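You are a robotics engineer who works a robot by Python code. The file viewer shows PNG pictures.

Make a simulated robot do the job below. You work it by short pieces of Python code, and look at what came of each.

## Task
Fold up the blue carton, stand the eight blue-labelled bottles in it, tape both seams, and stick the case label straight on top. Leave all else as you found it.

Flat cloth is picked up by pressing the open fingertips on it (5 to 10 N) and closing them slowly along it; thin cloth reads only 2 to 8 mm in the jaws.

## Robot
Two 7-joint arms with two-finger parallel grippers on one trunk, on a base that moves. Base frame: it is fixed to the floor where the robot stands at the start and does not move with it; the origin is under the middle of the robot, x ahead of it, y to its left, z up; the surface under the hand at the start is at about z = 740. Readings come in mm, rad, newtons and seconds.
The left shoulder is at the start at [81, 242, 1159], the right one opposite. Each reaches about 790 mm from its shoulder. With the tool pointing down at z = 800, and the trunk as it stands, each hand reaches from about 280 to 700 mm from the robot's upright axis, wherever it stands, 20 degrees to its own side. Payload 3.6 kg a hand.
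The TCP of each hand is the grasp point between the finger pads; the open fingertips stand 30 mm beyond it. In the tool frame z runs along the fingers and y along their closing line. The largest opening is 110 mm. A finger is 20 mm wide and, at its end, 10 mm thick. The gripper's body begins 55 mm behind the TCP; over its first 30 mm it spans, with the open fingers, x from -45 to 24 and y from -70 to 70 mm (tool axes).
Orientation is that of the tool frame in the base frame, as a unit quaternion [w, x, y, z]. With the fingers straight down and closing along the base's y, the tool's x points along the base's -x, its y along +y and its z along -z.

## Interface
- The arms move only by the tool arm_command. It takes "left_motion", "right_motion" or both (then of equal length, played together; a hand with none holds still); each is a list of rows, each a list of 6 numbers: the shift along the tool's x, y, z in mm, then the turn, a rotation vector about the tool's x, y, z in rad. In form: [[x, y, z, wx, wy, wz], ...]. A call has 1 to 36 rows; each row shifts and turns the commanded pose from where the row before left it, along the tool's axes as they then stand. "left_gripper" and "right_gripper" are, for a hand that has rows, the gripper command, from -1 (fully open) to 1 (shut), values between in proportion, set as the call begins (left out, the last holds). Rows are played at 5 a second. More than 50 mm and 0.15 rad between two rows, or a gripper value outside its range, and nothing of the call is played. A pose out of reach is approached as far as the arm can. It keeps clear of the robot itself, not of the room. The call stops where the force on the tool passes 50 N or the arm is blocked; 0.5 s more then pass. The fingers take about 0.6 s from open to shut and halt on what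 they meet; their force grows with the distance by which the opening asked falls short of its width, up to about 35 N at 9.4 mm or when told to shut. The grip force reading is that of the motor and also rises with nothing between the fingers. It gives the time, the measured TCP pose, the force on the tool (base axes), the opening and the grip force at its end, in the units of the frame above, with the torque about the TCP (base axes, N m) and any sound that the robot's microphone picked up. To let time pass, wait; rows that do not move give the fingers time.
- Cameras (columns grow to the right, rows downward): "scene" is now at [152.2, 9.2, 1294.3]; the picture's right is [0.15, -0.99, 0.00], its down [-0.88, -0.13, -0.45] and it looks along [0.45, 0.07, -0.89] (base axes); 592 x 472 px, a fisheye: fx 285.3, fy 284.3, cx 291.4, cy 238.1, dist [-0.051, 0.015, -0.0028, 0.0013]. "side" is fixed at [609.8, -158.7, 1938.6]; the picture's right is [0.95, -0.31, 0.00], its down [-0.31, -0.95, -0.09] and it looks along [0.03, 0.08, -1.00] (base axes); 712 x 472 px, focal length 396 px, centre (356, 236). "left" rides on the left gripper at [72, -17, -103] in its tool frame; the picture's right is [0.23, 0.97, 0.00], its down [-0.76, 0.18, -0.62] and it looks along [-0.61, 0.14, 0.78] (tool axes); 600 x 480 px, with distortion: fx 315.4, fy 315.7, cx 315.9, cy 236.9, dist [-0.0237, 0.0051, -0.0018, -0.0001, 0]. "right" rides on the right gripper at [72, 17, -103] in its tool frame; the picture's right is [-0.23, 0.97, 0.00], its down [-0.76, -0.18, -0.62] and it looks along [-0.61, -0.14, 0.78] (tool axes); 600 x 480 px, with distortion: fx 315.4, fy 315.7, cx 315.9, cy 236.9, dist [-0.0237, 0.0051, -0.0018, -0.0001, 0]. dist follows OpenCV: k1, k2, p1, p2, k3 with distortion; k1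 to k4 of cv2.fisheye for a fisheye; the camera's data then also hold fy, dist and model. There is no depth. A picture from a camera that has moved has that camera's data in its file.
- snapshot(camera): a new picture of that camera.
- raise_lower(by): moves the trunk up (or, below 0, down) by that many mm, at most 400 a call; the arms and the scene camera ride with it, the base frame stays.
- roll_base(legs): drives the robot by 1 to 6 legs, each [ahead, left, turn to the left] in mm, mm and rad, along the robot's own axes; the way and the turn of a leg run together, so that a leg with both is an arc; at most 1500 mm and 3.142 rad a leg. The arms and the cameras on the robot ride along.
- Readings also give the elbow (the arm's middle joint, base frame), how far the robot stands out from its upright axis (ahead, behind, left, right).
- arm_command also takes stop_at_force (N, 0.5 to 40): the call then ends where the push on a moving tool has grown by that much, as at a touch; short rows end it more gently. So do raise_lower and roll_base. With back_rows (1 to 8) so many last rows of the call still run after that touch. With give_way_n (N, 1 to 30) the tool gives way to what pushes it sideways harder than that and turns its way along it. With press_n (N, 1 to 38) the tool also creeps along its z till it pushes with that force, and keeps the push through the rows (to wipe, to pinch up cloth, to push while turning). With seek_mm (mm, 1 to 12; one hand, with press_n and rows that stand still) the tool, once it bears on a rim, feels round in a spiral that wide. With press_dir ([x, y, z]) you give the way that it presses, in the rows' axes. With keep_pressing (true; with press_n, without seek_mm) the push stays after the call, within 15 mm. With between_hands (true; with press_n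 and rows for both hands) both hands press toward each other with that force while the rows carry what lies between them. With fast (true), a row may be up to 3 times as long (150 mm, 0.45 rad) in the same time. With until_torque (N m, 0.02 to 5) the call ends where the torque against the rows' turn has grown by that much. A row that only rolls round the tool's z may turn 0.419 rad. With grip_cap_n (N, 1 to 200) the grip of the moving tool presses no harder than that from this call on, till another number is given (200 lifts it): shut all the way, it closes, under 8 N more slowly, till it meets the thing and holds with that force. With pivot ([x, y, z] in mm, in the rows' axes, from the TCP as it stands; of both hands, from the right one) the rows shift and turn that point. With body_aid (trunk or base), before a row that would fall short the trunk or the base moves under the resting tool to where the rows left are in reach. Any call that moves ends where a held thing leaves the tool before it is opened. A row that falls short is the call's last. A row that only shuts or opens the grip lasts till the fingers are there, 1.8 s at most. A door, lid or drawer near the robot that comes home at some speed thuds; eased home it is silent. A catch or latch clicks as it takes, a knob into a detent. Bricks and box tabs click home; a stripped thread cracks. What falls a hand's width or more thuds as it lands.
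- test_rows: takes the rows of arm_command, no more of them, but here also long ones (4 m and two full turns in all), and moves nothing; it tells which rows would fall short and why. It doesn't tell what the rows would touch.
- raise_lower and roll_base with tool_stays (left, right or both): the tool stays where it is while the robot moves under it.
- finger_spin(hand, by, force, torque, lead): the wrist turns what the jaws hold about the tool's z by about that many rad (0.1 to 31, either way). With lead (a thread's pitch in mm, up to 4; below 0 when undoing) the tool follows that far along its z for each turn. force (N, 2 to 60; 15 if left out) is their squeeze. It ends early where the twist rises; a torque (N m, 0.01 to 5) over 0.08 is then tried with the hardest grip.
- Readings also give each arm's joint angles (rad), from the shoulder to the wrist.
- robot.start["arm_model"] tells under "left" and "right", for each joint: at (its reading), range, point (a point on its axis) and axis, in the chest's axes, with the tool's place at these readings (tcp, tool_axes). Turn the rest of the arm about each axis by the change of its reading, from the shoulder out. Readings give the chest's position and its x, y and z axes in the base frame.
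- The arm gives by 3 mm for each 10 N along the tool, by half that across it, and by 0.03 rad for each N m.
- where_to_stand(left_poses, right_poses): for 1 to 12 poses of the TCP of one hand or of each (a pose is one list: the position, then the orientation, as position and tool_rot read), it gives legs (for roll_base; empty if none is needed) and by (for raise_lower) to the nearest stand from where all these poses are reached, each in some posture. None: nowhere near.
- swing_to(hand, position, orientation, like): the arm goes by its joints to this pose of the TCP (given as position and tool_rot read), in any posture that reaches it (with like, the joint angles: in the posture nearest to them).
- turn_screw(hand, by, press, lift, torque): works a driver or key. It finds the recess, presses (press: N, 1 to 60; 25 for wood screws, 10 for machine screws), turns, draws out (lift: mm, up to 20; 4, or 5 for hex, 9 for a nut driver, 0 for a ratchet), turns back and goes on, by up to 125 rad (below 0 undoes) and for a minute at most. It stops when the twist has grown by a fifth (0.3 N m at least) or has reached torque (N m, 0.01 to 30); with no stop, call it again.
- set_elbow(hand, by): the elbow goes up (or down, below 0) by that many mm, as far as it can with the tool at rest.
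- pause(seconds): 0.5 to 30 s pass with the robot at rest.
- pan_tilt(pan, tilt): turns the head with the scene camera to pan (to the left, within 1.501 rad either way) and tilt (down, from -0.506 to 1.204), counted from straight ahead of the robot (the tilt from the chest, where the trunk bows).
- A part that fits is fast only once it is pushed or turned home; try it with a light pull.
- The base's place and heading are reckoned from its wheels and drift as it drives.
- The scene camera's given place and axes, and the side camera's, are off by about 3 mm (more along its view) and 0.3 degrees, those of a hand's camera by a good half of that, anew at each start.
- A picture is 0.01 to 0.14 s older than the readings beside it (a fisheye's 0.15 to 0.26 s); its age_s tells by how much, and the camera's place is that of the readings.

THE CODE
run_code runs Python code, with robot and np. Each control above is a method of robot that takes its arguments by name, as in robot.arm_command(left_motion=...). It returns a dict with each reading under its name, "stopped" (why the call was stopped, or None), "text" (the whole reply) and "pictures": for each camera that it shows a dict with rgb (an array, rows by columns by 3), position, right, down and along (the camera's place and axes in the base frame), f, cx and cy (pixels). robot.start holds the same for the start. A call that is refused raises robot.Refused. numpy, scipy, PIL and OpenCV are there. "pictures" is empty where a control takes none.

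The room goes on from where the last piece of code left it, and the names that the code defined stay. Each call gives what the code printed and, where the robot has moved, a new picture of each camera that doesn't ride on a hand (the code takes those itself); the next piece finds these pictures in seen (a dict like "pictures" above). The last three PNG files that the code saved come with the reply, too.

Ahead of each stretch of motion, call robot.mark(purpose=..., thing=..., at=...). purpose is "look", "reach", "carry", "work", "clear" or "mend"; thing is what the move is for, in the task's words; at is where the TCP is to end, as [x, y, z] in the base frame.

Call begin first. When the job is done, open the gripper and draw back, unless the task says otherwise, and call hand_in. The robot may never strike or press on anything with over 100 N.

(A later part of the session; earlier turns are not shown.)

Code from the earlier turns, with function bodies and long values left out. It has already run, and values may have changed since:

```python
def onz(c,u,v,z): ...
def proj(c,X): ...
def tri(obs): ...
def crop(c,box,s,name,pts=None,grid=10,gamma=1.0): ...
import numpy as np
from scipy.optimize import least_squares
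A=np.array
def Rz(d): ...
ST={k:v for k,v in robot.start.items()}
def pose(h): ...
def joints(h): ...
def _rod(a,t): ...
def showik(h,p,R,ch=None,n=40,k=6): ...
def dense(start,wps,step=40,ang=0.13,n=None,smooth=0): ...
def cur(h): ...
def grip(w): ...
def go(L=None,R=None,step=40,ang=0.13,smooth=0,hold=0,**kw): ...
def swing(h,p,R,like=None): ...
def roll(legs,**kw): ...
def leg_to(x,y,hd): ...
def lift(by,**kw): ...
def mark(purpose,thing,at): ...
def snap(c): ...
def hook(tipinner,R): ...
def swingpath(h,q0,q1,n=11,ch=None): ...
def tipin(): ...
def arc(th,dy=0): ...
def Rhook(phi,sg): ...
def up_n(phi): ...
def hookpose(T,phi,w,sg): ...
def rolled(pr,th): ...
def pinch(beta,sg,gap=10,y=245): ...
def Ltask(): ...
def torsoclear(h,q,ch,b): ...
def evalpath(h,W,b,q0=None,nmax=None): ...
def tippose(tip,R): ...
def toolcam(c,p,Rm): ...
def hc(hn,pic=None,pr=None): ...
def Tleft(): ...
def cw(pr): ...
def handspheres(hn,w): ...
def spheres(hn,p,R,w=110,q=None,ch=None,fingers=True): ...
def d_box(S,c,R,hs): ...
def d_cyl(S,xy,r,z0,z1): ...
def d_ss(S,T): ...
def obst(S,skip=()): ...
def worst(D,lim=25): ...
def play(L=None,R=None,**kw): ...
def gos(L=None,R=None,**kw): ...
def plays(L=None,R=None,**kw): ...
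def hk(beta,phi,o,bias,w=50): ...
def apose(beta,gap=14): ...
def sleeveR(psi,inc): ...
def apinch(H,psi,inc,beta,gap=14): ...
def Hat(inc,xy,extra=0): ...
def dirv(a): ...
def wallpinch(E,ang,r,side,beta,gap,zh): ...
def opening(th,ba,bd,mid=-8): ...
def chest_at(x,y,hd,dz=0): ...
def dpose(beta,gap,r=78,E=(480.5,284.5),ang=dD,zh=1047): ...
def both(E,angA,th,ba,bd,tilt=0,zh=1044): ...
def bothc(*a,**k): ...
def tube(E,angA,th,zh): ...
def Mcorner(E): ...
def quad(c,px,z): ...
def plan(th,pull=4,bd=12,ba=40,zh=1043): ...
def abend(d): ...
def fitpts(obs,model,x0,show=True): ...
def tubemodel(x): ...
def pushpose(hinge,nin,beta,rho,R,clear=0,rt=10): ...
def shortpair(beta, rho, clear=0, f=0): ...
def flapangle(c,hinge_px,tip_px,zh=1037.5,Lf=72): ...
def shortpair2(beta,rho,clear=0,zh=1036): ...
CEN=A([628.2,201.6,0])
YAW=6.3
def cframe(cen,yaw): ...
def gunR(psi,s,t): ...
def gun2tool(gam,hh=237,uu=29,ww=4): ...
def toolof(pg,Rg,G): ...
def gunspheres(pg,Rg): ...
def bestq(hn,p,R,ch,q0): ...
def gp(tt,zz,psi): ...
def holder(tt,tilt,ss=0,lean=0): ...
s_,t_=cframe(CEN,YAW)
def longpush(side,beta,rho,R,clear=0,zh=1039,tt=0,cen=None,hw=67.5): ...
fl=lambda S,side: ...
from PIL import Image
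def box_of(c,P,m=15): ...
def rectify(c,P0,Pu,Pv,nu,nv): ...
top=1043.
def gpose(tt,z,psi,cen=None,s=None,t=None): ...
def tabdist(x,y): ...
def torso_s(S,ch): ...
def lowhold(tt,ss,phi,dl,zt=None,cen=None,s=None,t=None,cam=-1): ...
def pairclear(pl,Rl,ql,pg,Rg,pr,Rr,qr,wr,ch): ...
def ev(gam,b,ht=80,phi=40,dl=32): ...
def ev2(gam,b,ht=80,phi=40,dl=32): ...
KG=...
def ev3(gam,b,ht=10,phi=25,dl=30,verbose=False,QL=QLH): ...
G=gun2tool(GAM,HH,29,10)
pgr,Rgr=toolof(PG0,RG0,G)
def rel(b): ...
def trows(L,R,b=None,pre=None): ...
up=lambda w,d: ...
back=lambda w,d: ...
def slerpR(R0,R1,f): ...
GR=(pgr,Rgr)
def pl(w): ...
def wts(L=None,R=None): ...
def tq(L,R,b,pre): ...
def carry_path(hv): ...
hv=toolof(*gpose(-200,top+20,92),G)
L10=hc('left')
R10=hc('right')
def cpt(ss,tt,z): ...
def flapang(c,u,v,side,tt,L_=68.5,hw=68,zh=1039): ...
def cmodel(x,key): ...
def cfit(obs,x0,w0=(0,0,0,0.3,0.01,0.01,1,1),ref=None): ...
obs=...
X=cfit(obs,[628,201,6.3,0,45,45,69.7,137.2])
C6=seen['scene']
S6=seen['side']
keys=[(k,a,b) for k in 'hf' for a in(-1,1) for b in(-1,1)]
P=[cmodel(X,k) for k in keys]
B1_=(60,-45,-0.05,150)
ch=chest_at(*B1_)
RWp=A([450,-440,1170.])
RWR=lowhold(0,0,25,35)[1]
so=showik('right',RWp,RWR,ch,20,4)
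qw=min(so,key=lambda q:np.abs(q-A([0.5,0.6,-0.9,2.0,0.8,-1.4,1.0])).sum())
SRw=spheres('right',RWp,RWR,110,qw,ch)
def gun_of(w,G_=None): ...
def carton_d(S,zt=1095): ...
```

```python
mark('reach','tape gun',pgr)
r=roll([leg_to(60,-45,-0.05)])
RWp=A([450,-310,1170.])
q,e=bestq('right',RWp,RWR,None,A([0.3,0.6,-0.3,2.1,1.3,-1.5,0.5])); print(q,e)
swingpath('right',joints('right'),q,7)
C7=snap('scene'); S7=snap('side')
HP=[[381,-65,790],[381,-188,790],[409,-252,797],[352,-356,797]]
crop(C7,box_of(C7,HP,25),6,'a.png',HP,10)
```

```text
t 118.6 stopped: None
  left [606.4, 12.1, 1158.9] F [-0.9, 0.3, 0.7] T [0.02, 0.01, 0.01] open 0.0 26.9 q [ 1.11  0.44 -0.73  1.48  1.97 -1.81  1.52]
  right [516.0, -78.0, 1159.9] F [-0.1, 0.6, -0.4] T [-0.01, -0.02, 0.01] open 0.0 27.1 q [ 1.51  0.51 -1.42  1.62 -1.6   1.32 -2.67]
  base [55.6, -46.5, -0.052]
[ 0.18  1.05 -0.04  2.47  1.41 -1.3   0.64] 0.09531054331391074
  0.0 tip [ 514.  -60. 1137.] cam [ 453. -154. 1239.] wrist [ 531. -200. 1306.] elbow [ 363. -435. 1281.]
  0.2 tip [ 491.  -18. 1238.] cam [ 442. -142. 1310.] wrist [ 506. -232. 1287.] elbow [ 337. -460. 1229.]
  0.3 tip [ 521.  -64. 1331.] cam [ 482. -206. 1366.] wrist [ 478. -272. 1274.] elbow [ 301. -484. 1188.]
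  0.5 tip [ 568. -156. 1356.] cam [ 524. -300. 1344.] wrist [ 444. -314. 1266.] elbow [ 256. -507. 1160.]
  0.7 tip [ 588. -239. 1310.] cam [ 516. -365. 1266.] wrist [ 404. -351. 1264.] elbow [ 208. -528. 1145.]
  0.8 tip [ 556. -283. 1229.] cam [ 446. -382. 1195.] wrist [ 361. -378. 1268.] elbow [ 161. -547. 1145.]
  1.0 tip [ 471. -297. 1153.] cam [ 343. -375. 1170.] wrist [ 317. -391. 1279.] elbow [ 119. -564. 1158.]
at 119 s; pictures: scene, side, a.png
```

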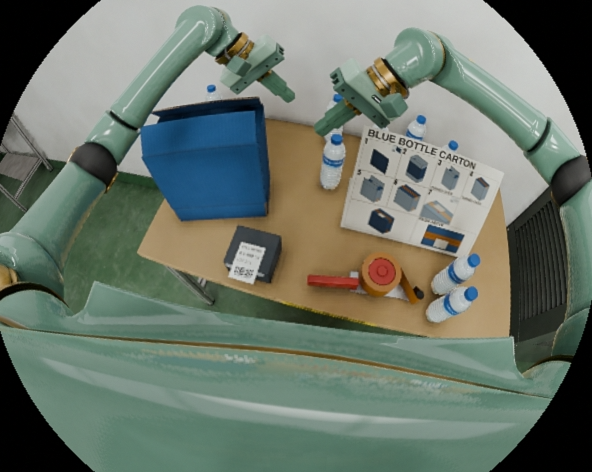

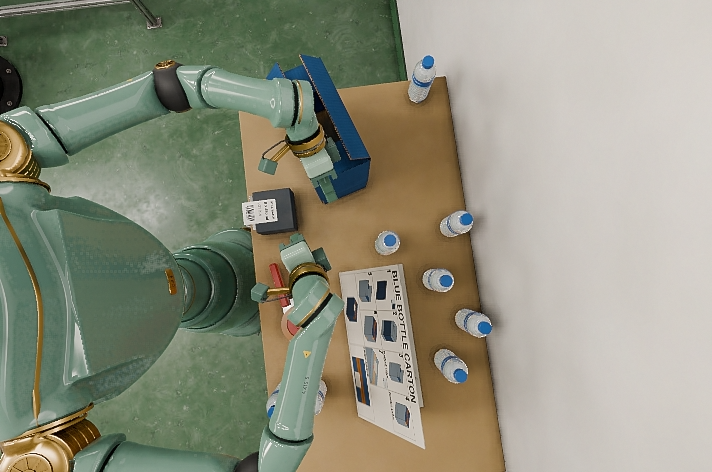

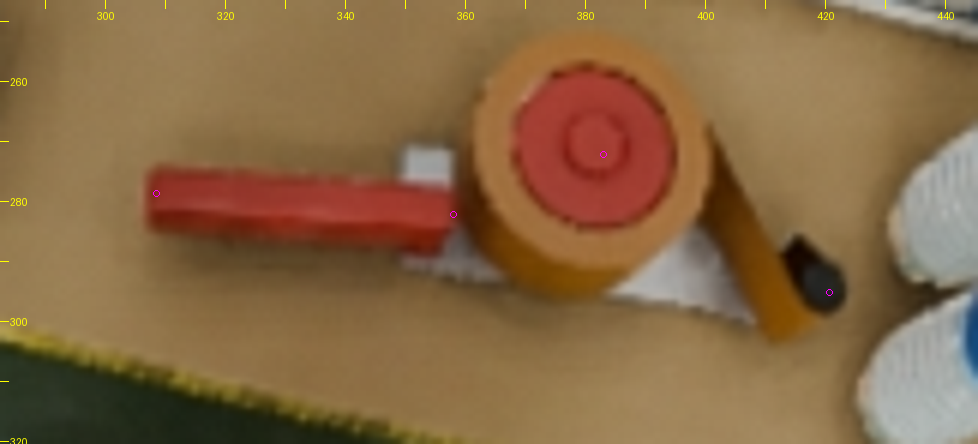

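```python
RWp=A([490,-340,1160.])
q,e=bestq('right',RWp,RWR,None,A([0.3,0.6,-0.3,2.1,1.3,-1.5,0.5])); print(q,e)
mark('clear','carton',RWp)
r=swing('right',RWp,RWR,like=q)
Lg=[(A([450,10,1030.]),slerpR(cur('left')[1],Rgr,0.6)),back(GR,110)]
for w in dense(cur('left'),Lg,60,0.25,smooth=30):
    SL=spheres('left',*w,60); print(w[0].round(),worst(obst(SL),45),'carton %.0f'%carton_d(SL),'right %.0f'%d_ss(SL,spheres('right',*pose('right'),0,joints('right'))))
print(tq(Lg+[GR]+carry_path(hv),None,(*ST['robot x, y, heading'],ST['chest position'][2]-1162.4),None))
```

```text
[ 0.24  1.   -0.06  2.28  1.47 -1.28  0.45] 0.042709215859996943
t 122.3 stopped: None
  right [489.6, -339.6, 1159.9] F [1.2, 0.2, 1.2] T [0.02, 0.0, 0.01] open 0.0 27.3 q [ 0.31  1.23 -0.25  2.29  1.4  -0.99  0.49]
[ 562.   12. 1123.] {} carton 18 right 290
[ 519.   11. 1087.] {} carton 31 right 292
[ 475.   11. 1051.] {} carton 53 right 304
[ 441.   -4. 1010.] {} carton 75 right 289
[421. -34. 963.] {} carton 97 right 269
[401. -65. 917.] {} carton 119 right 257
[381. -96. 870.] {} carton 141 right 254
every row is in reach
at 122 s; pictures: scene, side
```

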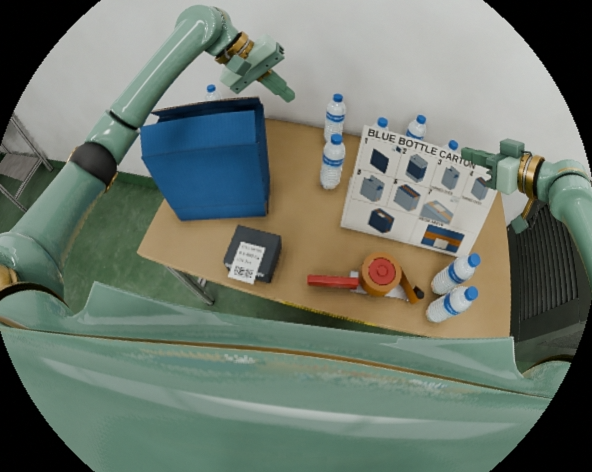

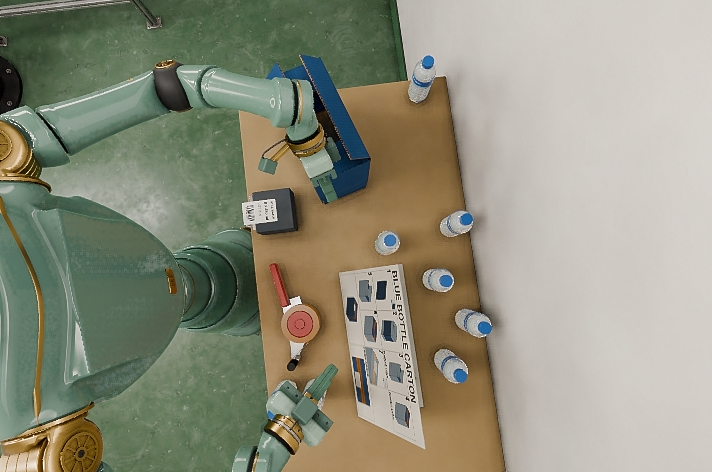

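```python
S8=snap('side'); C8=snap('scene')
R0_=cur('left')[1]
Lg=[(A([510,-5,1140.]),slerpR(R0_,Rgr,0.3)),(A([440,-15,1020.]),slerpR(R0_,Rgr,0.7)),back(GR,100)]
print(min(carton_d(spheres('left',*w,60)) for w in dense(cur('left'),Lg,30,0.12,smooth=30)))
mark('reach','tape gun',pgr)
r=gos(Lg,None,step=40,smooth=30,lg=grip(60))
L11=hc('left')
HP=[[371,-65,790],[391,-65,790],[371,-188,790],[391,-188,790],[409,-252,797]]
crop(L11,(0,0,600,480),2,'a.png',HP,20)
crop(S8,(255,250,335,385),9,'b.png',HP+[[352,-356,797],[352,-356,745]],10)
```

```text
29.01197930950037
test 13 rows: every row is in reach
t 125.4 stopped: None left joints allow a turn about the tool's z of: [6.283, -0.349]
  left [380.0, -100.3, 859.7] F [0.8, -0.8, 0.2] T [-0.04, 0.0, 0.01] open 60.3 0.1 q [ 0.43  0.32 -1.07  1.7   1.13 -1.26  2.95]
   err left [-1.    1.34 -2.22] 0.006
at 125 s; pictures: scene, side, a.png, b.png
```

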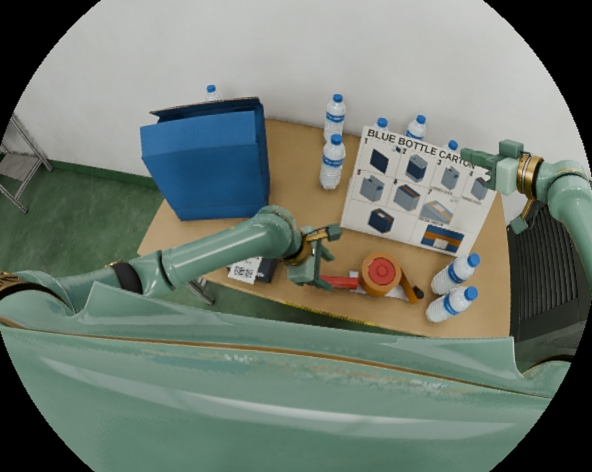

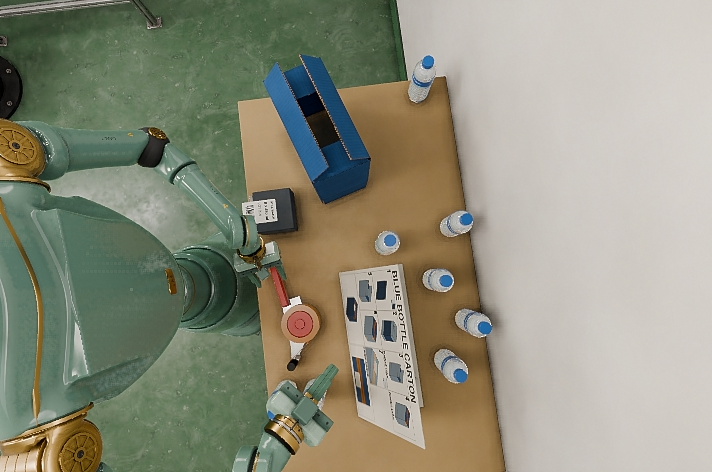

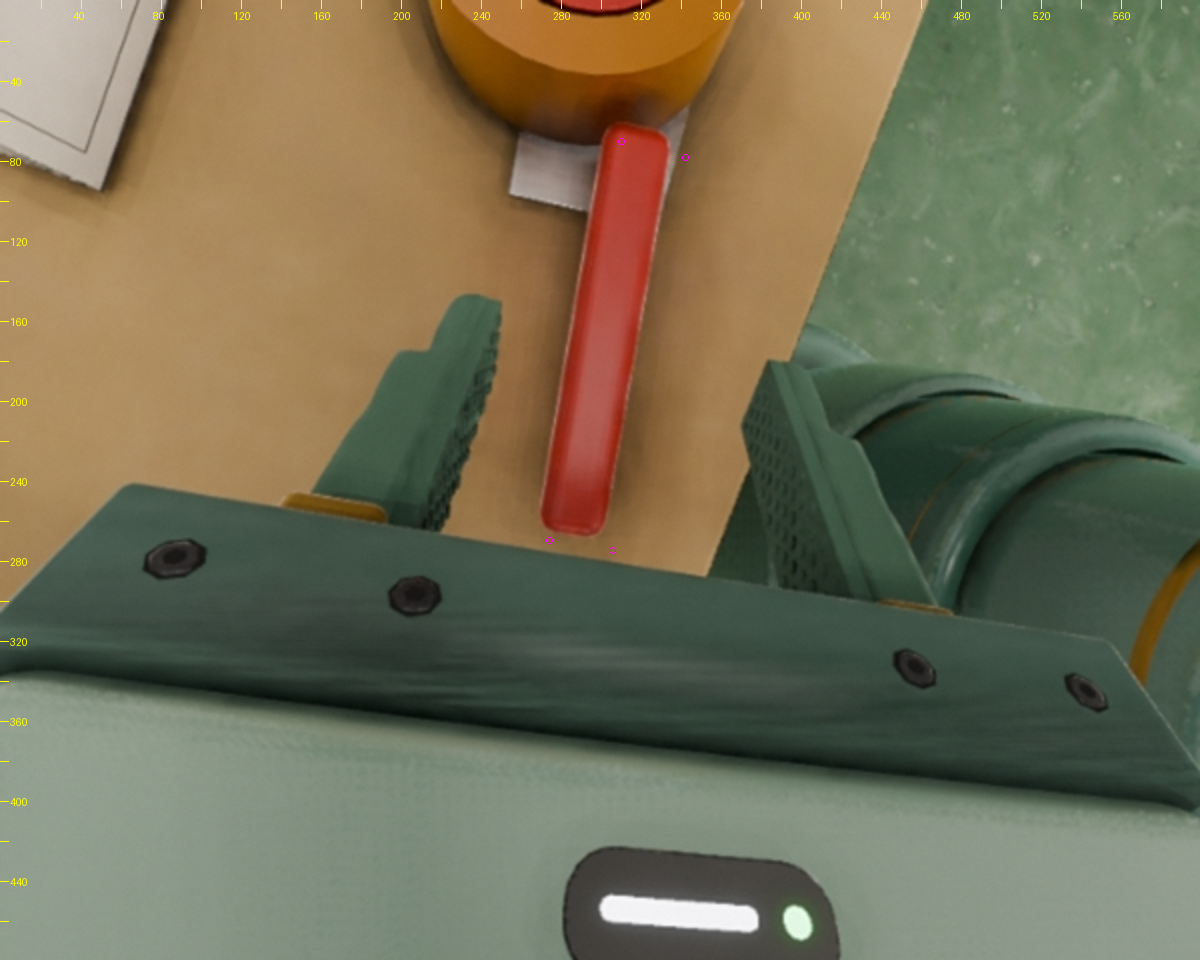

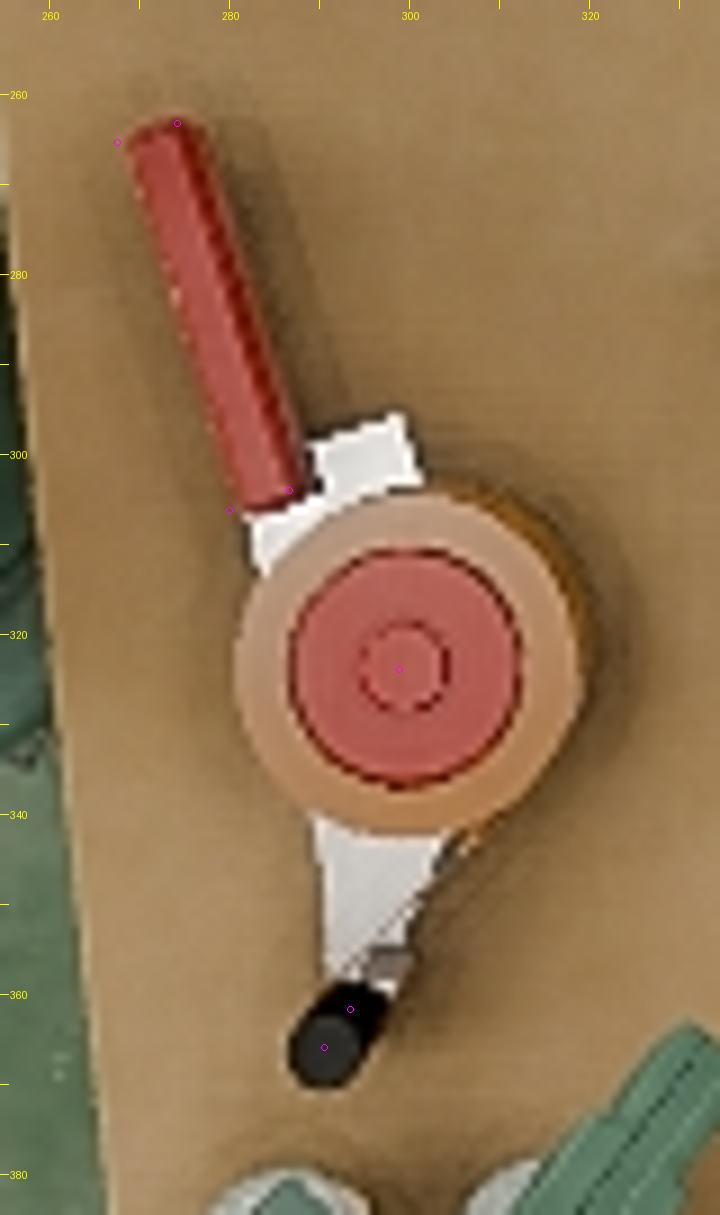

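```python
for z in(780,786,792):
    pts=A([onz(L11,u,v,z) for u,v in[(301,70),(270.3,250),(334,75),(303.5,256),(286,267),(318,61)]]); print(z,pts[:,:2].round(1).tolist(), 'width',np.linalg.norm(pts[0]-pts[2]).round(1))
print('plate',[onz(L11,u,v,743).round(1) for u,v in[(254,96),(292,105),(343,55)]])
print('tri end',tri([(L11,286,265),(S8,271.5,264.5)]), tri([(L11,318,62),(S8,284,305.5)]))
for z in(745,770,795): print(z,'blade',[onz(S8,u,v,z).round(1) for u,v in[(295,356.5),(300,355.5),(297.5,358)]],'tape',[onz(S8,u,v,z).round(1) for u,v in[(291,359),(303,347)]])
print('roller top',onz(S8,290.3,366.3,797),'roll',onz(S8,299.3,323.5,795),'plate corner',onz(S8,298.7,295.3,743))
crop(S8,(275,335,315,378),24,'a.png',None,5)
crop(C8,(395,260,430,308),24,'b.png',None,5,0.7)
```

```text
780 [[396.3, -191.1], [395.3, -75.6], [375.1, -193.2], [373.3, -75.3], [383.4, -66.2], [386.8, -199.2]] width 21.3
786 [[396.3, -188.5], [395.4, -76.3], [375.8, -190.4], [374.0, -76.0], [383.8, -67.2], [387.1, -196.3]] width 20.6
792 [[396.3, -185.8], [395.5, -77.0], [376.4, -187.7], [374.7, -76.8], [384.2, -68.2], [387.4, -193.4]] width 20.0
plate [array([ 426.5, -181.1,  743. ]), array([ 398.1, -181. ,  743. ]), array([ 367.2, -226. ,  743. ])]
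tri end (array([383.45, -67.78, 790.52]), [1.6, 1.6]) (array([ 386.26, -188.94,  801.35]), [1.6, 1.6])
745 blade [array([ 360.8, -343.2,  745. ]), array([ 375.7, -345. ,  745. ]), array([ 366.5, -349.6,  745. ])] tape [array([ 347.4, -346.4,  745. ]), array([ 391.4, -324.2,  745. ])]
770 blade [array([ 366. , -339.3,  770. ]), array([ 380.6, -341.1,  770. ]), array([ 371.6, -345.6,  770. ])] tape [array([ 352.9, -342.5,  770. ]), array([ 396. , -320.8,  770. ])]
795 blade [array([ 371.2, -335.4,  795. ]), array([ 385.5, -337.2,  795. ]), array([ 376.7, -341.6,  795. ])] tape [array([ 358.4, -338.6,  795. ]), array([ 400.6, -317.3,  795. ])]
roller top [ 351.08 -356.82  797.  ] roll [ 410.02 -251.47  795.  ] plate corner [ 423.89 -175.71  743.  ]
at 125 s; pictures: a.png, b.png
```

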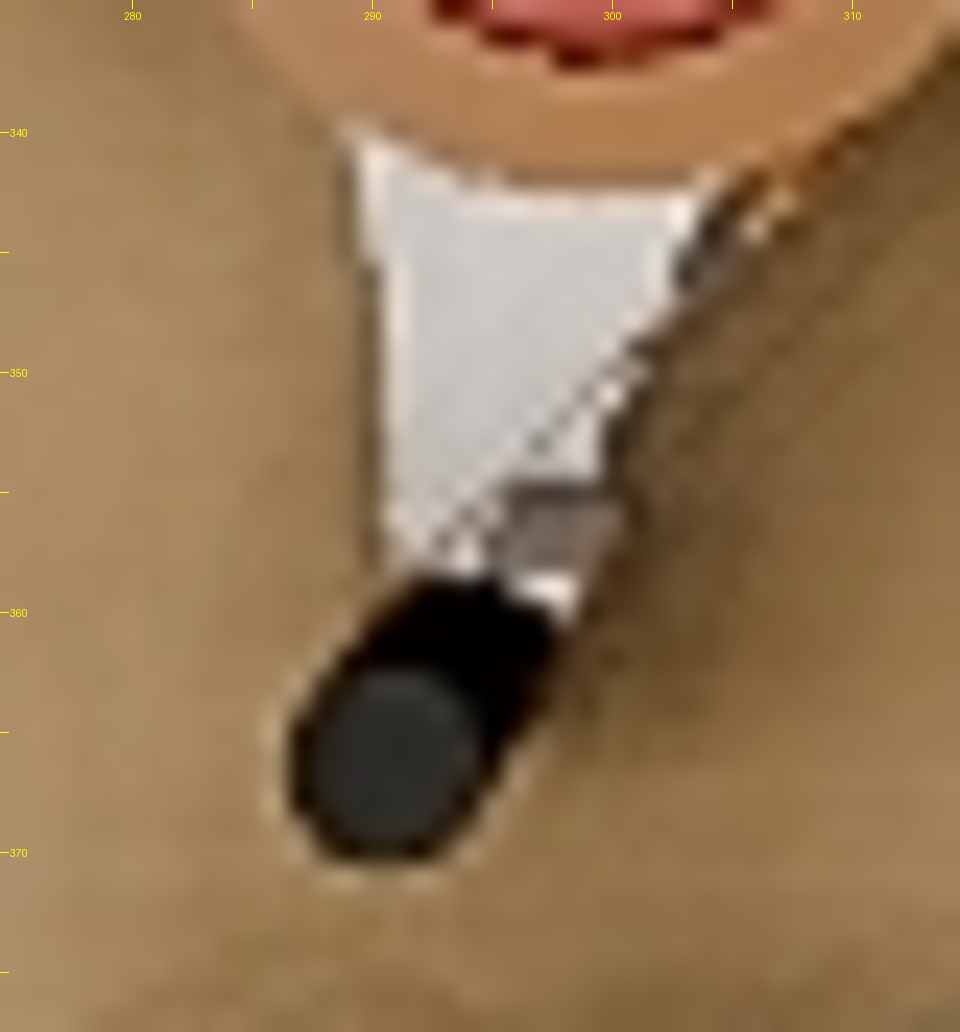

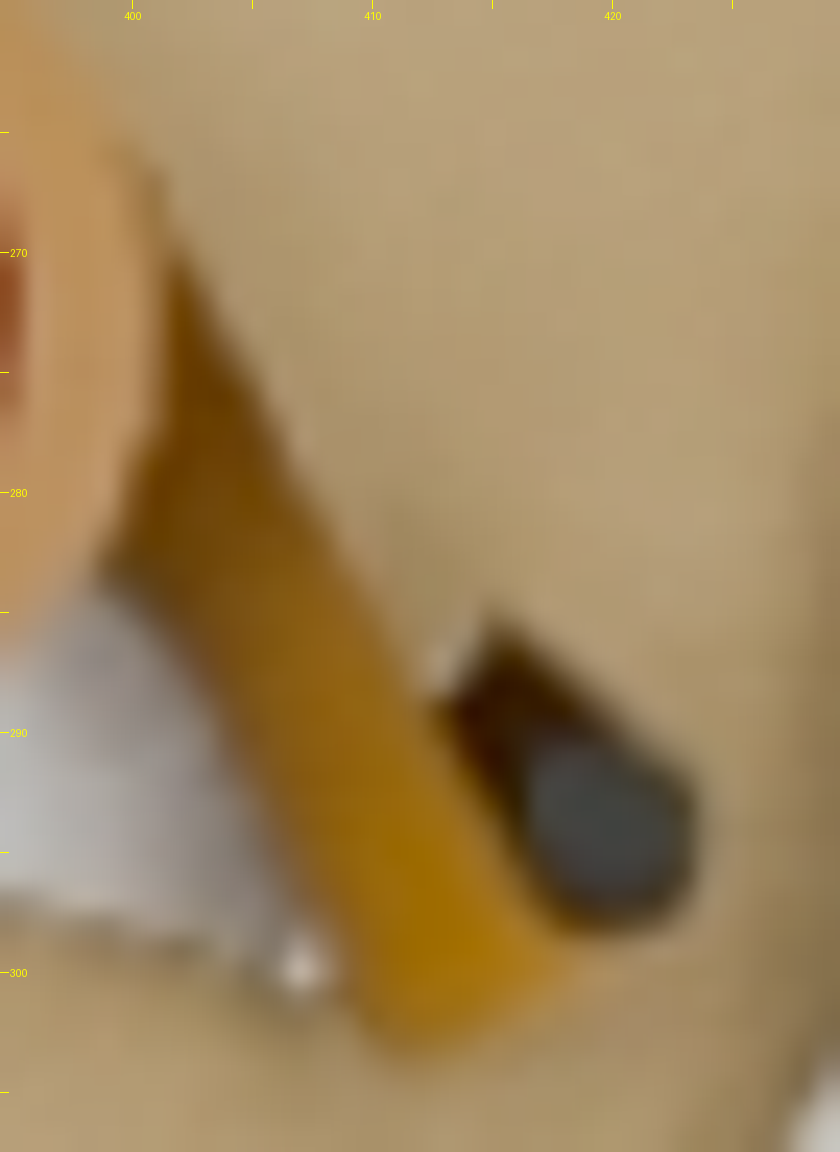

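```python
for z in(785,795): print(z,[onz(C8,u,v,z).round(1) for u,v in[(415,285.3),(420,294),(418.5,299)]])
RG0=Rz(0.65); PG0=A([385.8,-163,780.])-RG0@G[0]; print(PG0)
GR=toolof(PG0,RG0,G); pgr,Rgr=GR
r=gos([back(GR,45),GR],None,step=22,hold=1,quiet=True)
print(pose('left')[0]-pgr,ST['left_force'])
r=play([GR]*4,lg=1.0)
L12=hc('left'); Image.fromarray(L12['rgb']).save('a.png')
```

```text
785 [array([ 382.5, -344.7,  785. ]), array([ 359. , -358.3,  785. ]), array([ 345.3, -353.1,  785. ])]
795 [array([ 379.1, -340.1,  795. ]), array([ 356. , -353.5,  795. ]), array([ 342.5, -348.4,  795. ])]
[ 359.04 -360.32  770.  ]
test 5 rows: every row is in reach
[-1.3  2.4 -1.1] [-0.9, -0.8, -0.1]
t 128.7 stopped: None left_mean force: [-0.44, 0.05, 0.08] right_mean force: [0.07, -0.18, 0.0] left joints allow a turn about the tool's z of: [6.283, -0.349]
  left [385.8, -162.4, 779.6] F [0.3, 0.6, -1.0] T [0.09, 0.02, 0.1] open 21.8 35.0 q [ 0.43  0.06 -1.1   1.22  1.02 -1.    2.7 ]
   err left [ 0.   0.6 -0.4] 0.008
at 129 s; pictures: scene, side, a.png
```

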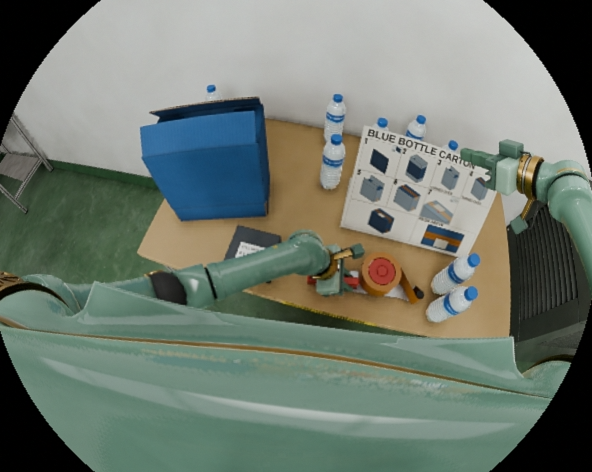

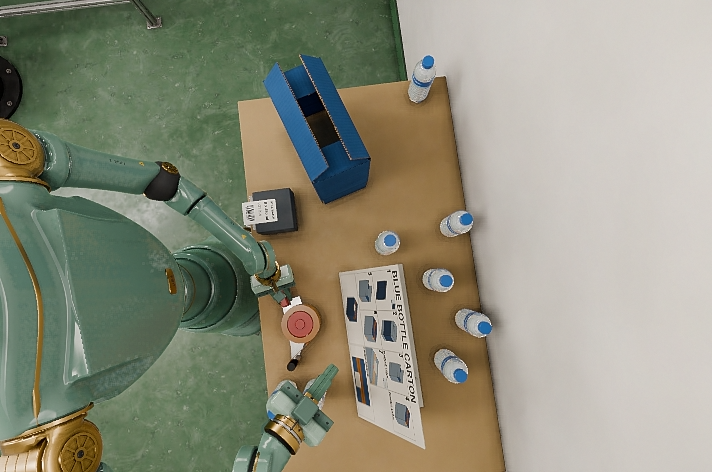

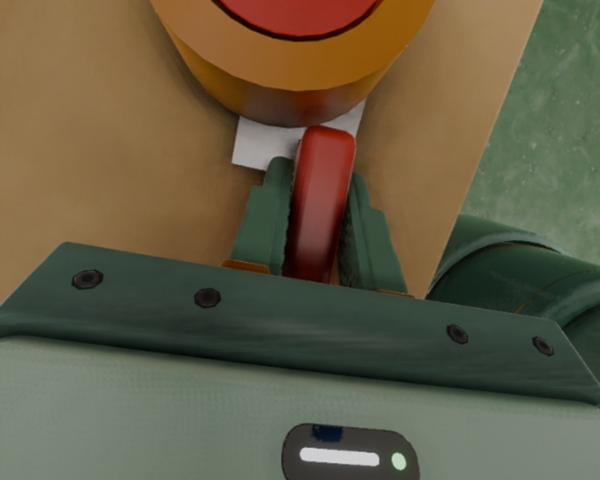

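```python
GRASP0=pose('left'); GBASE=list(ST['robot x, y, heading']); GQ=joints('left')
mark('carry','tape gun',hv[0])
r=gos([(pgr+[3,10,75],Rgr)],None,step=18,hold=2)
L13=hc('left')
Image.fromarray(np.hstack([L12['rgb'][:300,100:500],L13['rgb'][:300,100:500]])).resize((1600,600)).save('a.png')
```

```text
test 5 rows: every row is in reach
t 130.5 stopped: None left_mean force: [0.03, 0.11, -4.15] right_mean force: [-0.12, -0.07, 0.11] left joints allow a turn about the tool's z of: [6.283, -0.175]
  left [387.3, -152.1, 855.9] F [-0.4, -0.5, -3.5] T [0.32, 0.11, 0.0] open 21.8 35.6 q [ 0.39  0.12 -0.98  1.55  1.04 -1.33  2.91]
   err left [-1.5  0.9  0.9] 0.008
at 131 s; pictures: scene, side, a.png
```

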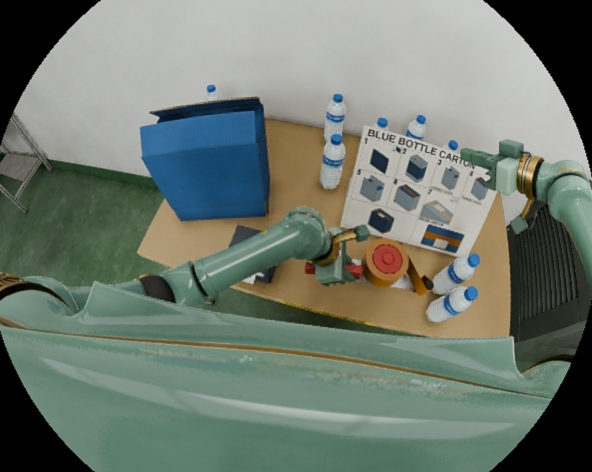

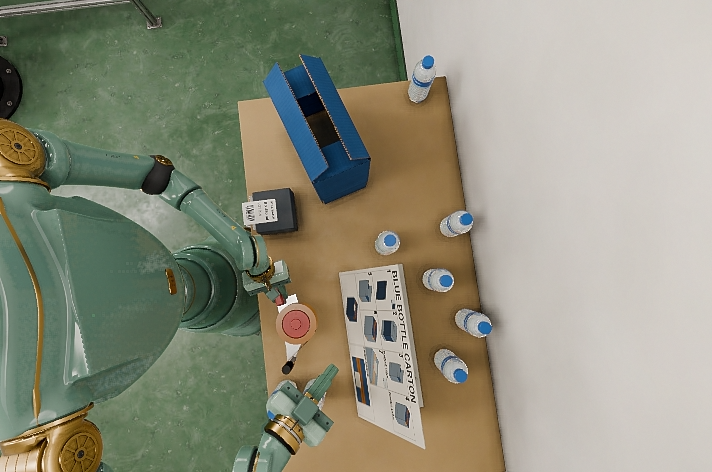

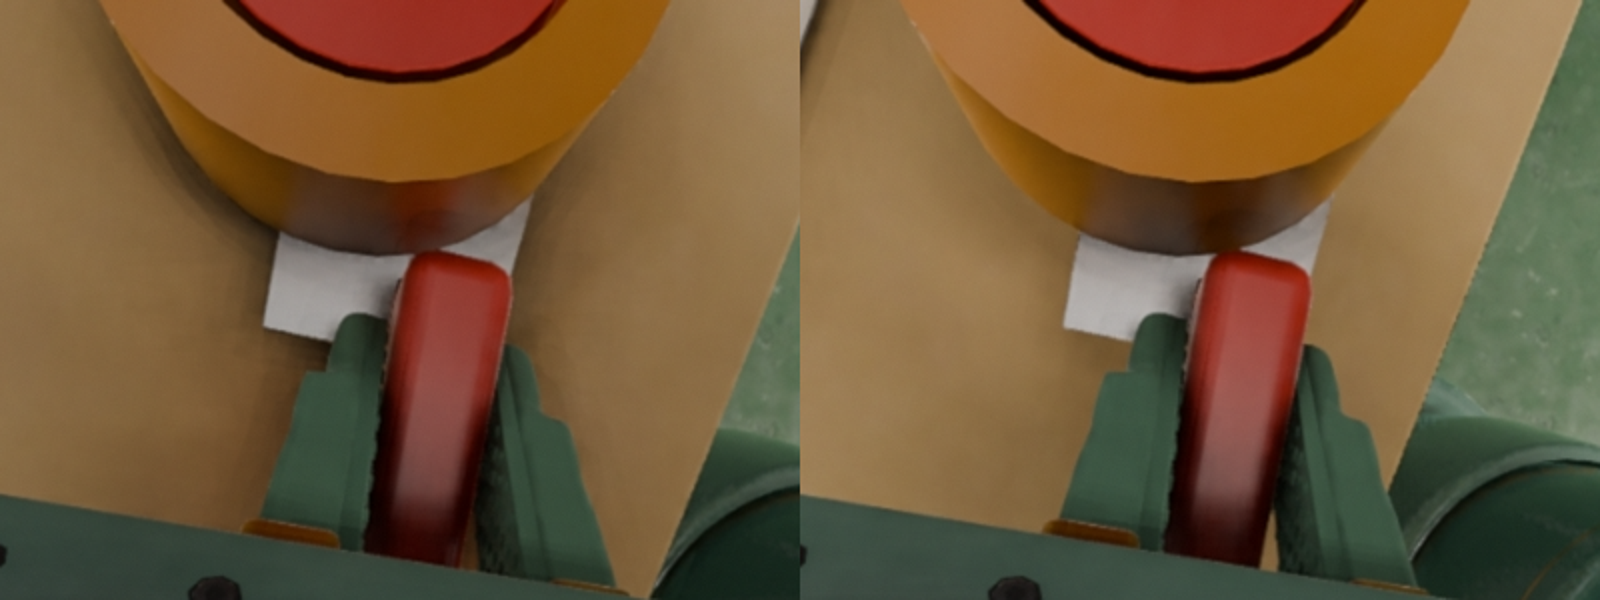

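```python
S9=snap('side'); C9=snap('scene')
P=[cmodel(X,k) for k in keys]
crop(S9,(250,45,385,215),7,'a.png',P,10,0.7); crop(C9,(130,85,285,230),7,'b.png',P,10,0.7)
CEN=A([626.1,201.8,0]); YAW=8.2; s_=dirv(YAW); t_=dirv(YAW+90)
WK=[toolof(*gpose(*k),G) for k in KG]
hv=toolof(*gpose(-200,top+20,92),G)
H1=lowhold(10,0,30,30); H2=lowhold(-15,-55,30,30); H0=lowhold(-60,-130,30,30,zt=1115); H01=lowhold(10,0,30,30,zt=1110)
for b in [(70,70,-0.05,150),(70,50,-0.02,150),(80,90,-0.1,150),(60,60,-0.1,150),(85,70,0.0,150)]:
    f=rel(b); hvr=f(hv); R0_=cur('left')[1]
    preL=[(A([450,-80,960.]),slerpR(R0_,hvr[1],0.2)),(A([530,-70,1130.]),slerpR(R0_,hvr[1],0.6))]
    pre={'left':preL,'right':[cur('right')]*2}
    L=[hv,hv,hv,hv,WK[0],WK[1],WK[2],WK[2]]+WK[3:]
    R=[ (lambda w:w)(H0),H0,H01,H1,H1,H1,H1]+[H2]*(len(KG)-2)
    R[0]=(cur('right')[0]+A([b[0]-55.6,b[1]+46.5,0]),cur('right')[1])
    print(b,hvr[0].round(),tq(L,R,b,pre))
```

```text
(70, 70, -0.05, 150) [ 635. -150. 1259.] left hand would fall short: row 2, 3, 17 (row 2: joint 6, 7 at its end ; short by 70.0 mm and 0.314 rad) | right hand would fall short: row 5 (row 5: the arm would meet the other arm; short by 49.0 mm and 0.0 rad; the last pose is in reach with the trunk moved by -50.0 mm)
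(70, 50, -0.02, 150) [ 633. -148. 1259.] left hand would fall short: row 2, 15, 16, 17 (row 2: joint 6, 7 at its end ; short by 63.0 mm and 0.279 rad) | right hand would fall short: row 5 (row 5: the arm would meet the robot's body; short by 13.0 mm and 0.0 rad)
(80, 90, -0.1, 150) [ 631. -142. 1259.] left hand would fall short: row 2, 3 (row 2: joint 6, 7 at its end ; short by 79.0 mm and 0.332 rad) | right hand would fall short: row 5 (row 5: the arm would meet the other arm; short by 43.0 mm and 0.0 rad; the last pose is in reach with the trunk moved by -50.0 mm)
(60, 60, -0.1, 150) [ 649. -111. 1259.] left hand would fall short: row 2, 3, 17 (row 2: joint 6, 7 at its end ; short by 79.0 mm and 0.332 rad) | right hand would fall short: row 5 (row 5: the arm would meet the other arm; short by 56.0 mm and 0.0 rad)
(85, 70, 0.0, 150) [ 614. -178. 1259.] left hand would fall short: row 2 (row 2: joint 6, 7 at its end ; short by 53.0 mm and 0.227 rad) | right hand would fall short: row 5 (row 5: the arm would meet the other arm; short by 49.0 mm and 0.0 rad; the last pose is in reach with the trunk moved by -50.0 mm)
at 131 s; pictures: scene, side, a.png, b.png
```

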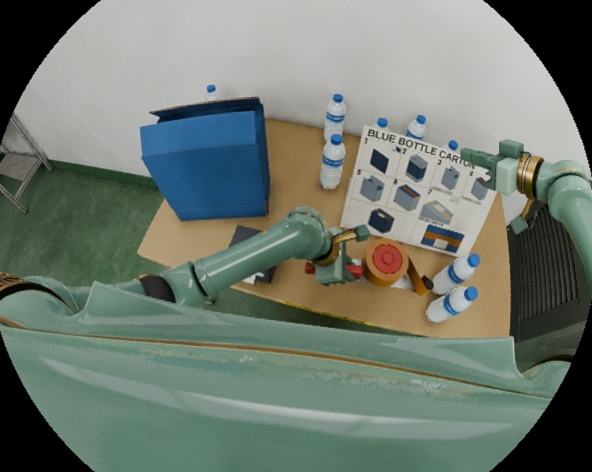

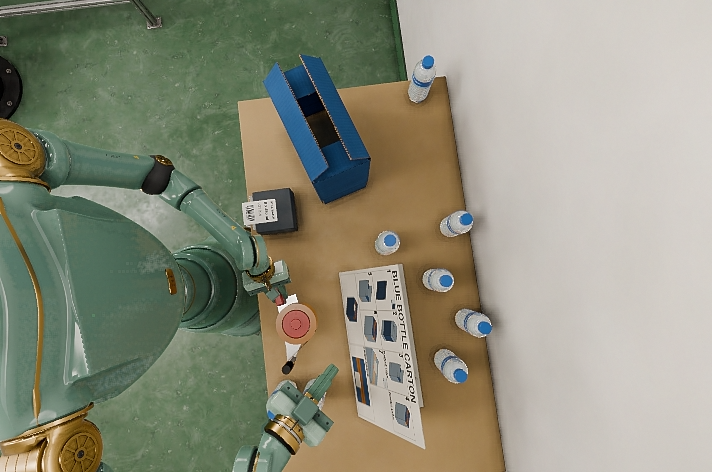

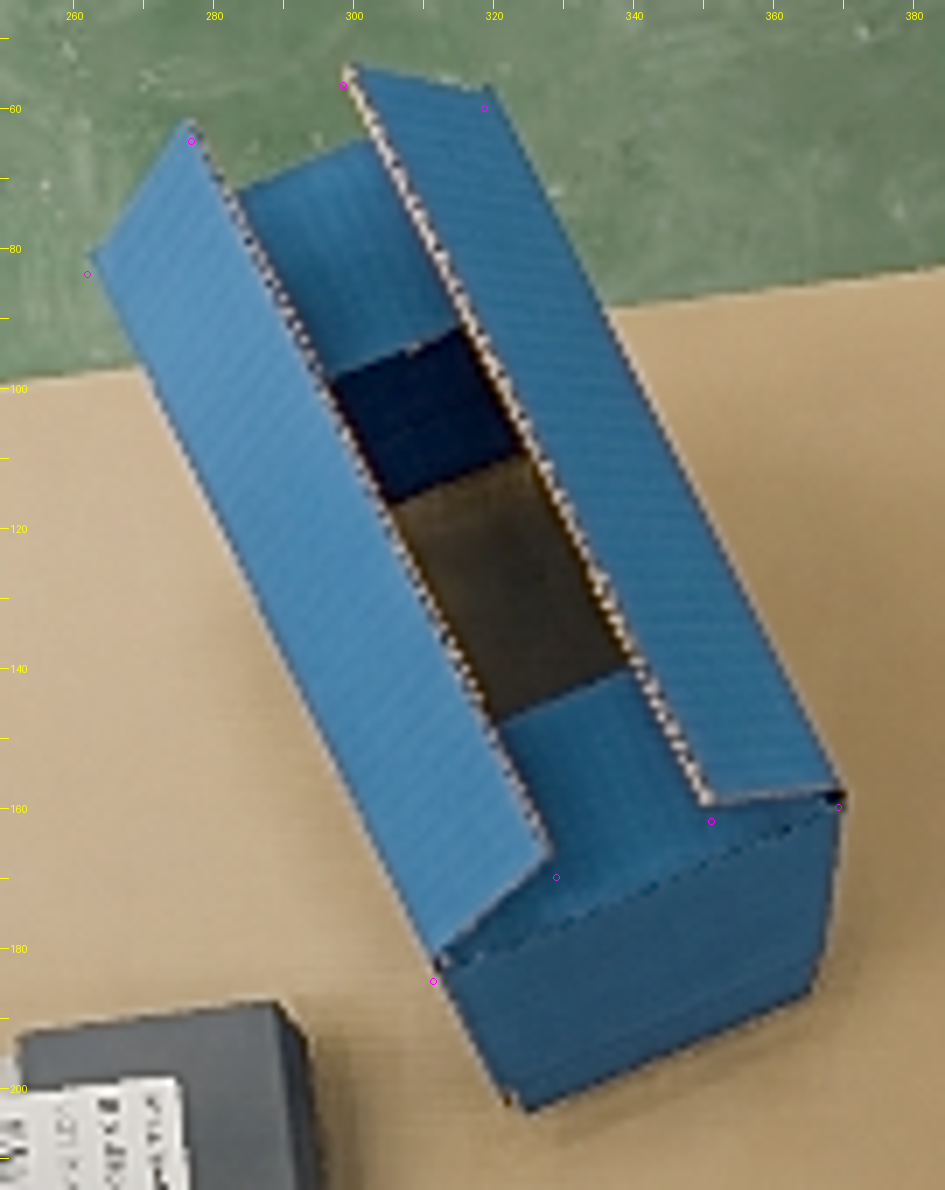

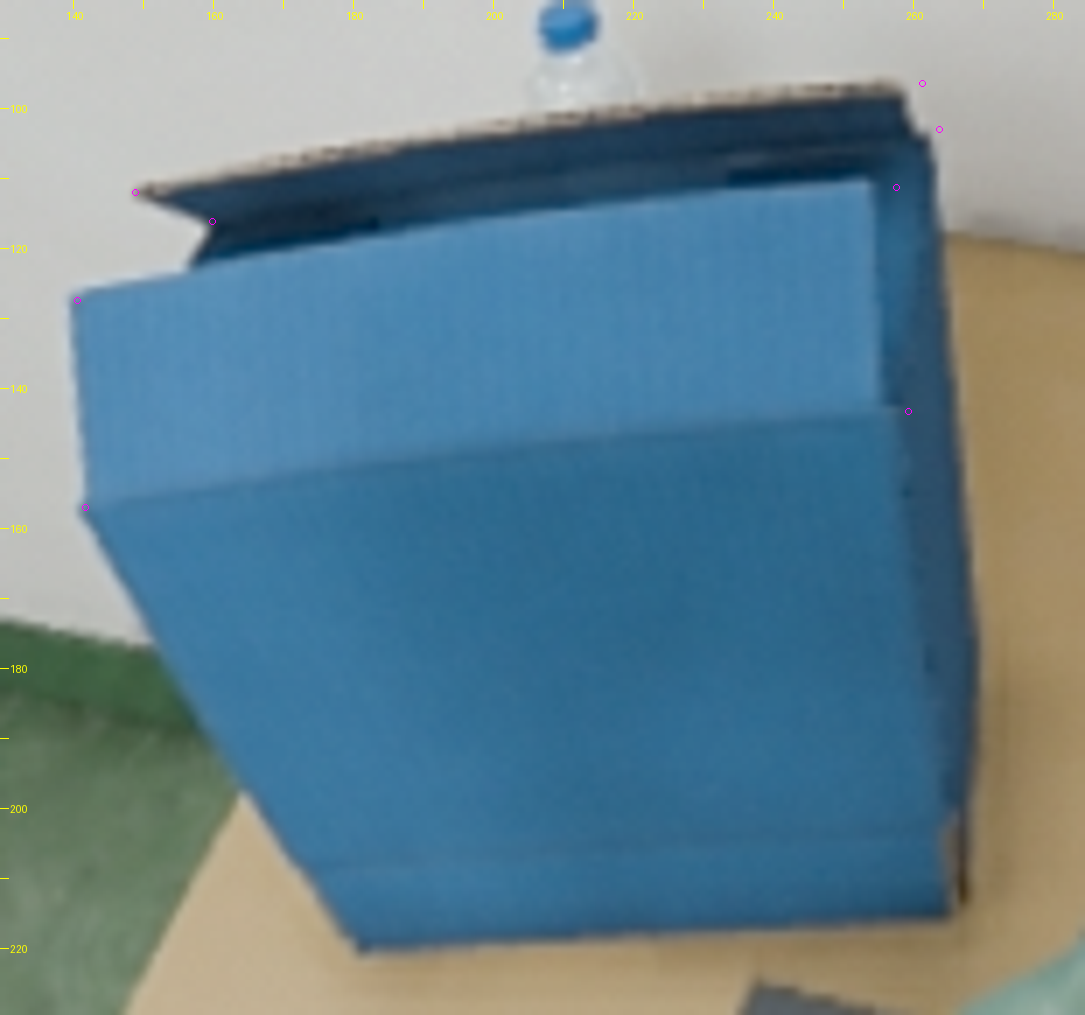

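```python
R0_=cur('left')[1]
Lc=[(A([450,-75,955.]),slerpR(R0_,hv[1],0.2)),(A([535,-20,1125.]),slerpR(R0_,hv[1],0.6)),hv]
SRw=spheres('right',*pose('right'),0,joints('right'))
m={}
for w in dense(cur('left'),Lc,30,0.12,smooth=30):
    S_=np.r_[gunspheres(*gun_of(w)),spheres('left',*w,20)]
    D=obst(S_,('gun',)); D['carton']=carton_d(S_); D['right']=d_ss(S_,SRw)
    for k,v in D.items(): m[k]=min(m.get(k,1e9),v)
print(worst(m,120))
r=gos(Lc,None,step=35,ang=0.12,smooth=30,hold=2)
C10=snap('scene')
pg,Rg=gun_of(pose('left')); print(pg)
GP=[pg+Rg@A(v,float) for v in[(0,0,27),(0,0,-25),(57,104,25),(29,168,20),(29,292,20)]]
crop(C10,box_of(C10,GP,30),5,'a.png',GP,10,0.8)
```

```text
{'table': 87, 'disp': 81, 'card': 105, 'N1': 73, 'N2': 58, 'carton': 41}
test 18 rows: left hand would fall short: row 9, 10 (row 9: joint 6, 7 at its end (1 is at the shoulder); short by 20.0 mm and 0.07 rad; another posture of the arm reaches the last pose; with body_aid the robot looks for a place from which the rows are in reach)
Traceback (most recent call last):
  File "code97", line 10, in <module>
    r=gos(Lc,None,step=35,ang=0.12,smooth=30,hold=2)
RuntimeError: not in reach
at 131 s; pictures: scene, side
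```

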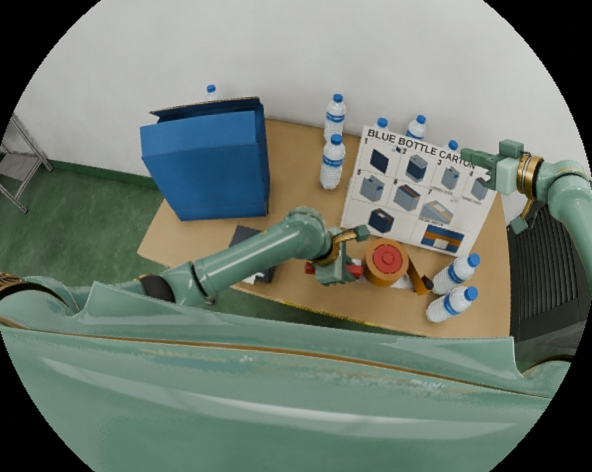

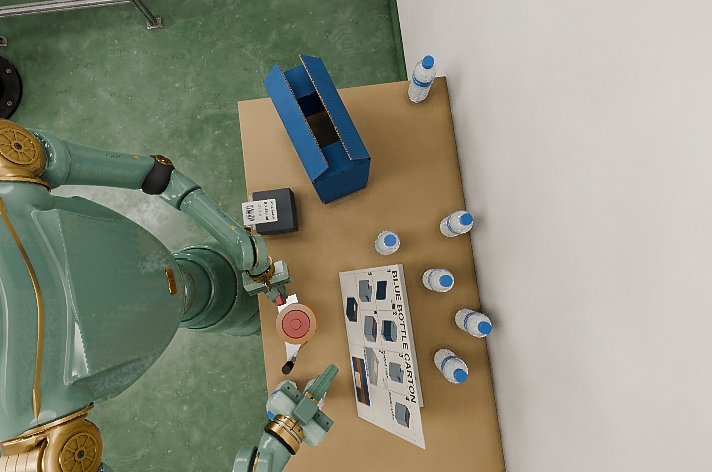

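```python
def clr(Lc,extra=None):
    m={}
    for w in dense(cur('left'),Lc,30,0.12,smooth=30):
        S_=np.r_[gunspheres(*gun_of(w)),spheres('left',*w,20)]
        D=obst(S_,('gun',)); D['carton']=carton_d(S_); D['right']=d_ss(S_,spheres('right',*pose('right'),0,joints('right')))
        for k,v in D.items(): m[k]=min(m.get(k,1e9),v)
    return worst(m,90)
Lc=[(A([450,-85,960.]),slerpR(R0_,hv[1],0.35)),(A([530,-45,1090.]),slerpR(R0_,hv[1],0.8)),hv]
c_=clr(Lc); print(c_); assert min(c_.values())>25
r=gos(Lc,None,step=35,ang=0.12,smooth=30,hold=2)
C10=snap('scene')
pg,Rg=gun_of(pose('left')); print(pg)
GP=[pg+Rg@A(v,float) for v in[(0,0,27),(0,0,-25),(57,104,25),(29,168,20),(29,292,20)]]
crop(C10,box_of(C10,GP,30),5,'a.png',GP,10,0.8)
```

```text
{'table': 79, 'disp': 84, 'N1': 71, 'N2': 52, 'carton': 50}
test 20 rows: every row is in reach
t 135.7 stopped: None left_mean force: [0.08, -0.15, -4.03] right_mean force: [0.16, -0.11, 0.14] left joints allow a turn about the tool's z of: [5.061, -1.92]
  left [649.5, -33.2, 1259.4] F [-0.3, -0.4, -3.7] T [0.05, 0.06, -0.03] open 21.8 35.0 q [ 1.3   0.08 -0.95  1.59  1.04 -2.32  1.89]
   err left [-0.34 -0.13  0.53] 0.006
[ 654.24    2.57 1063.32]
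at 136 s; pictures: scene, side, a.png
```

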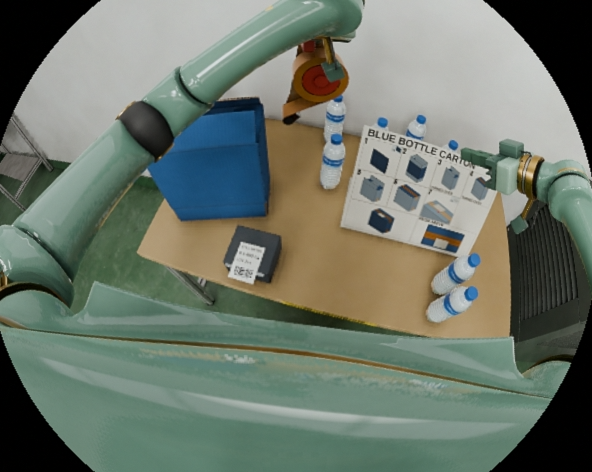

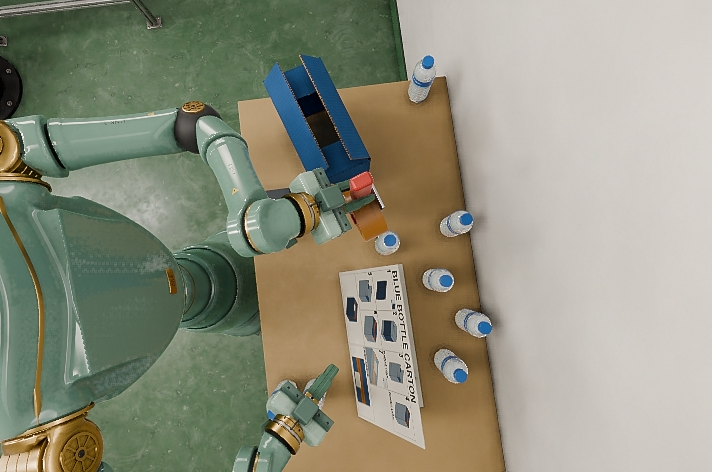

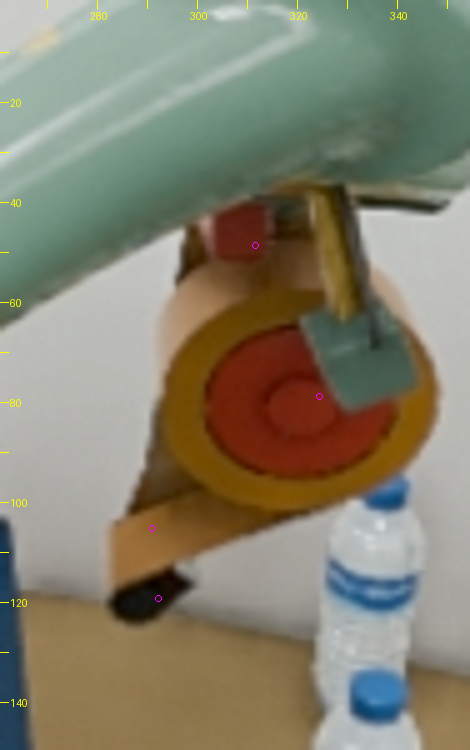

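```python
R11=hc('right')
Image.fromarray(R11['rgb'][::-1,::-1]).resize((1200,960),Image.BICUBIC).save('a.png')
crop(R11,box_of(R11,GP[:2],35),10,'b.png',GP,10,0.6)
crop(C10,(275,92,315,130),22,'c.png',GP,5,0.6)
```

```text
at 136 s; pictures: a.png, b.png, c.png
```

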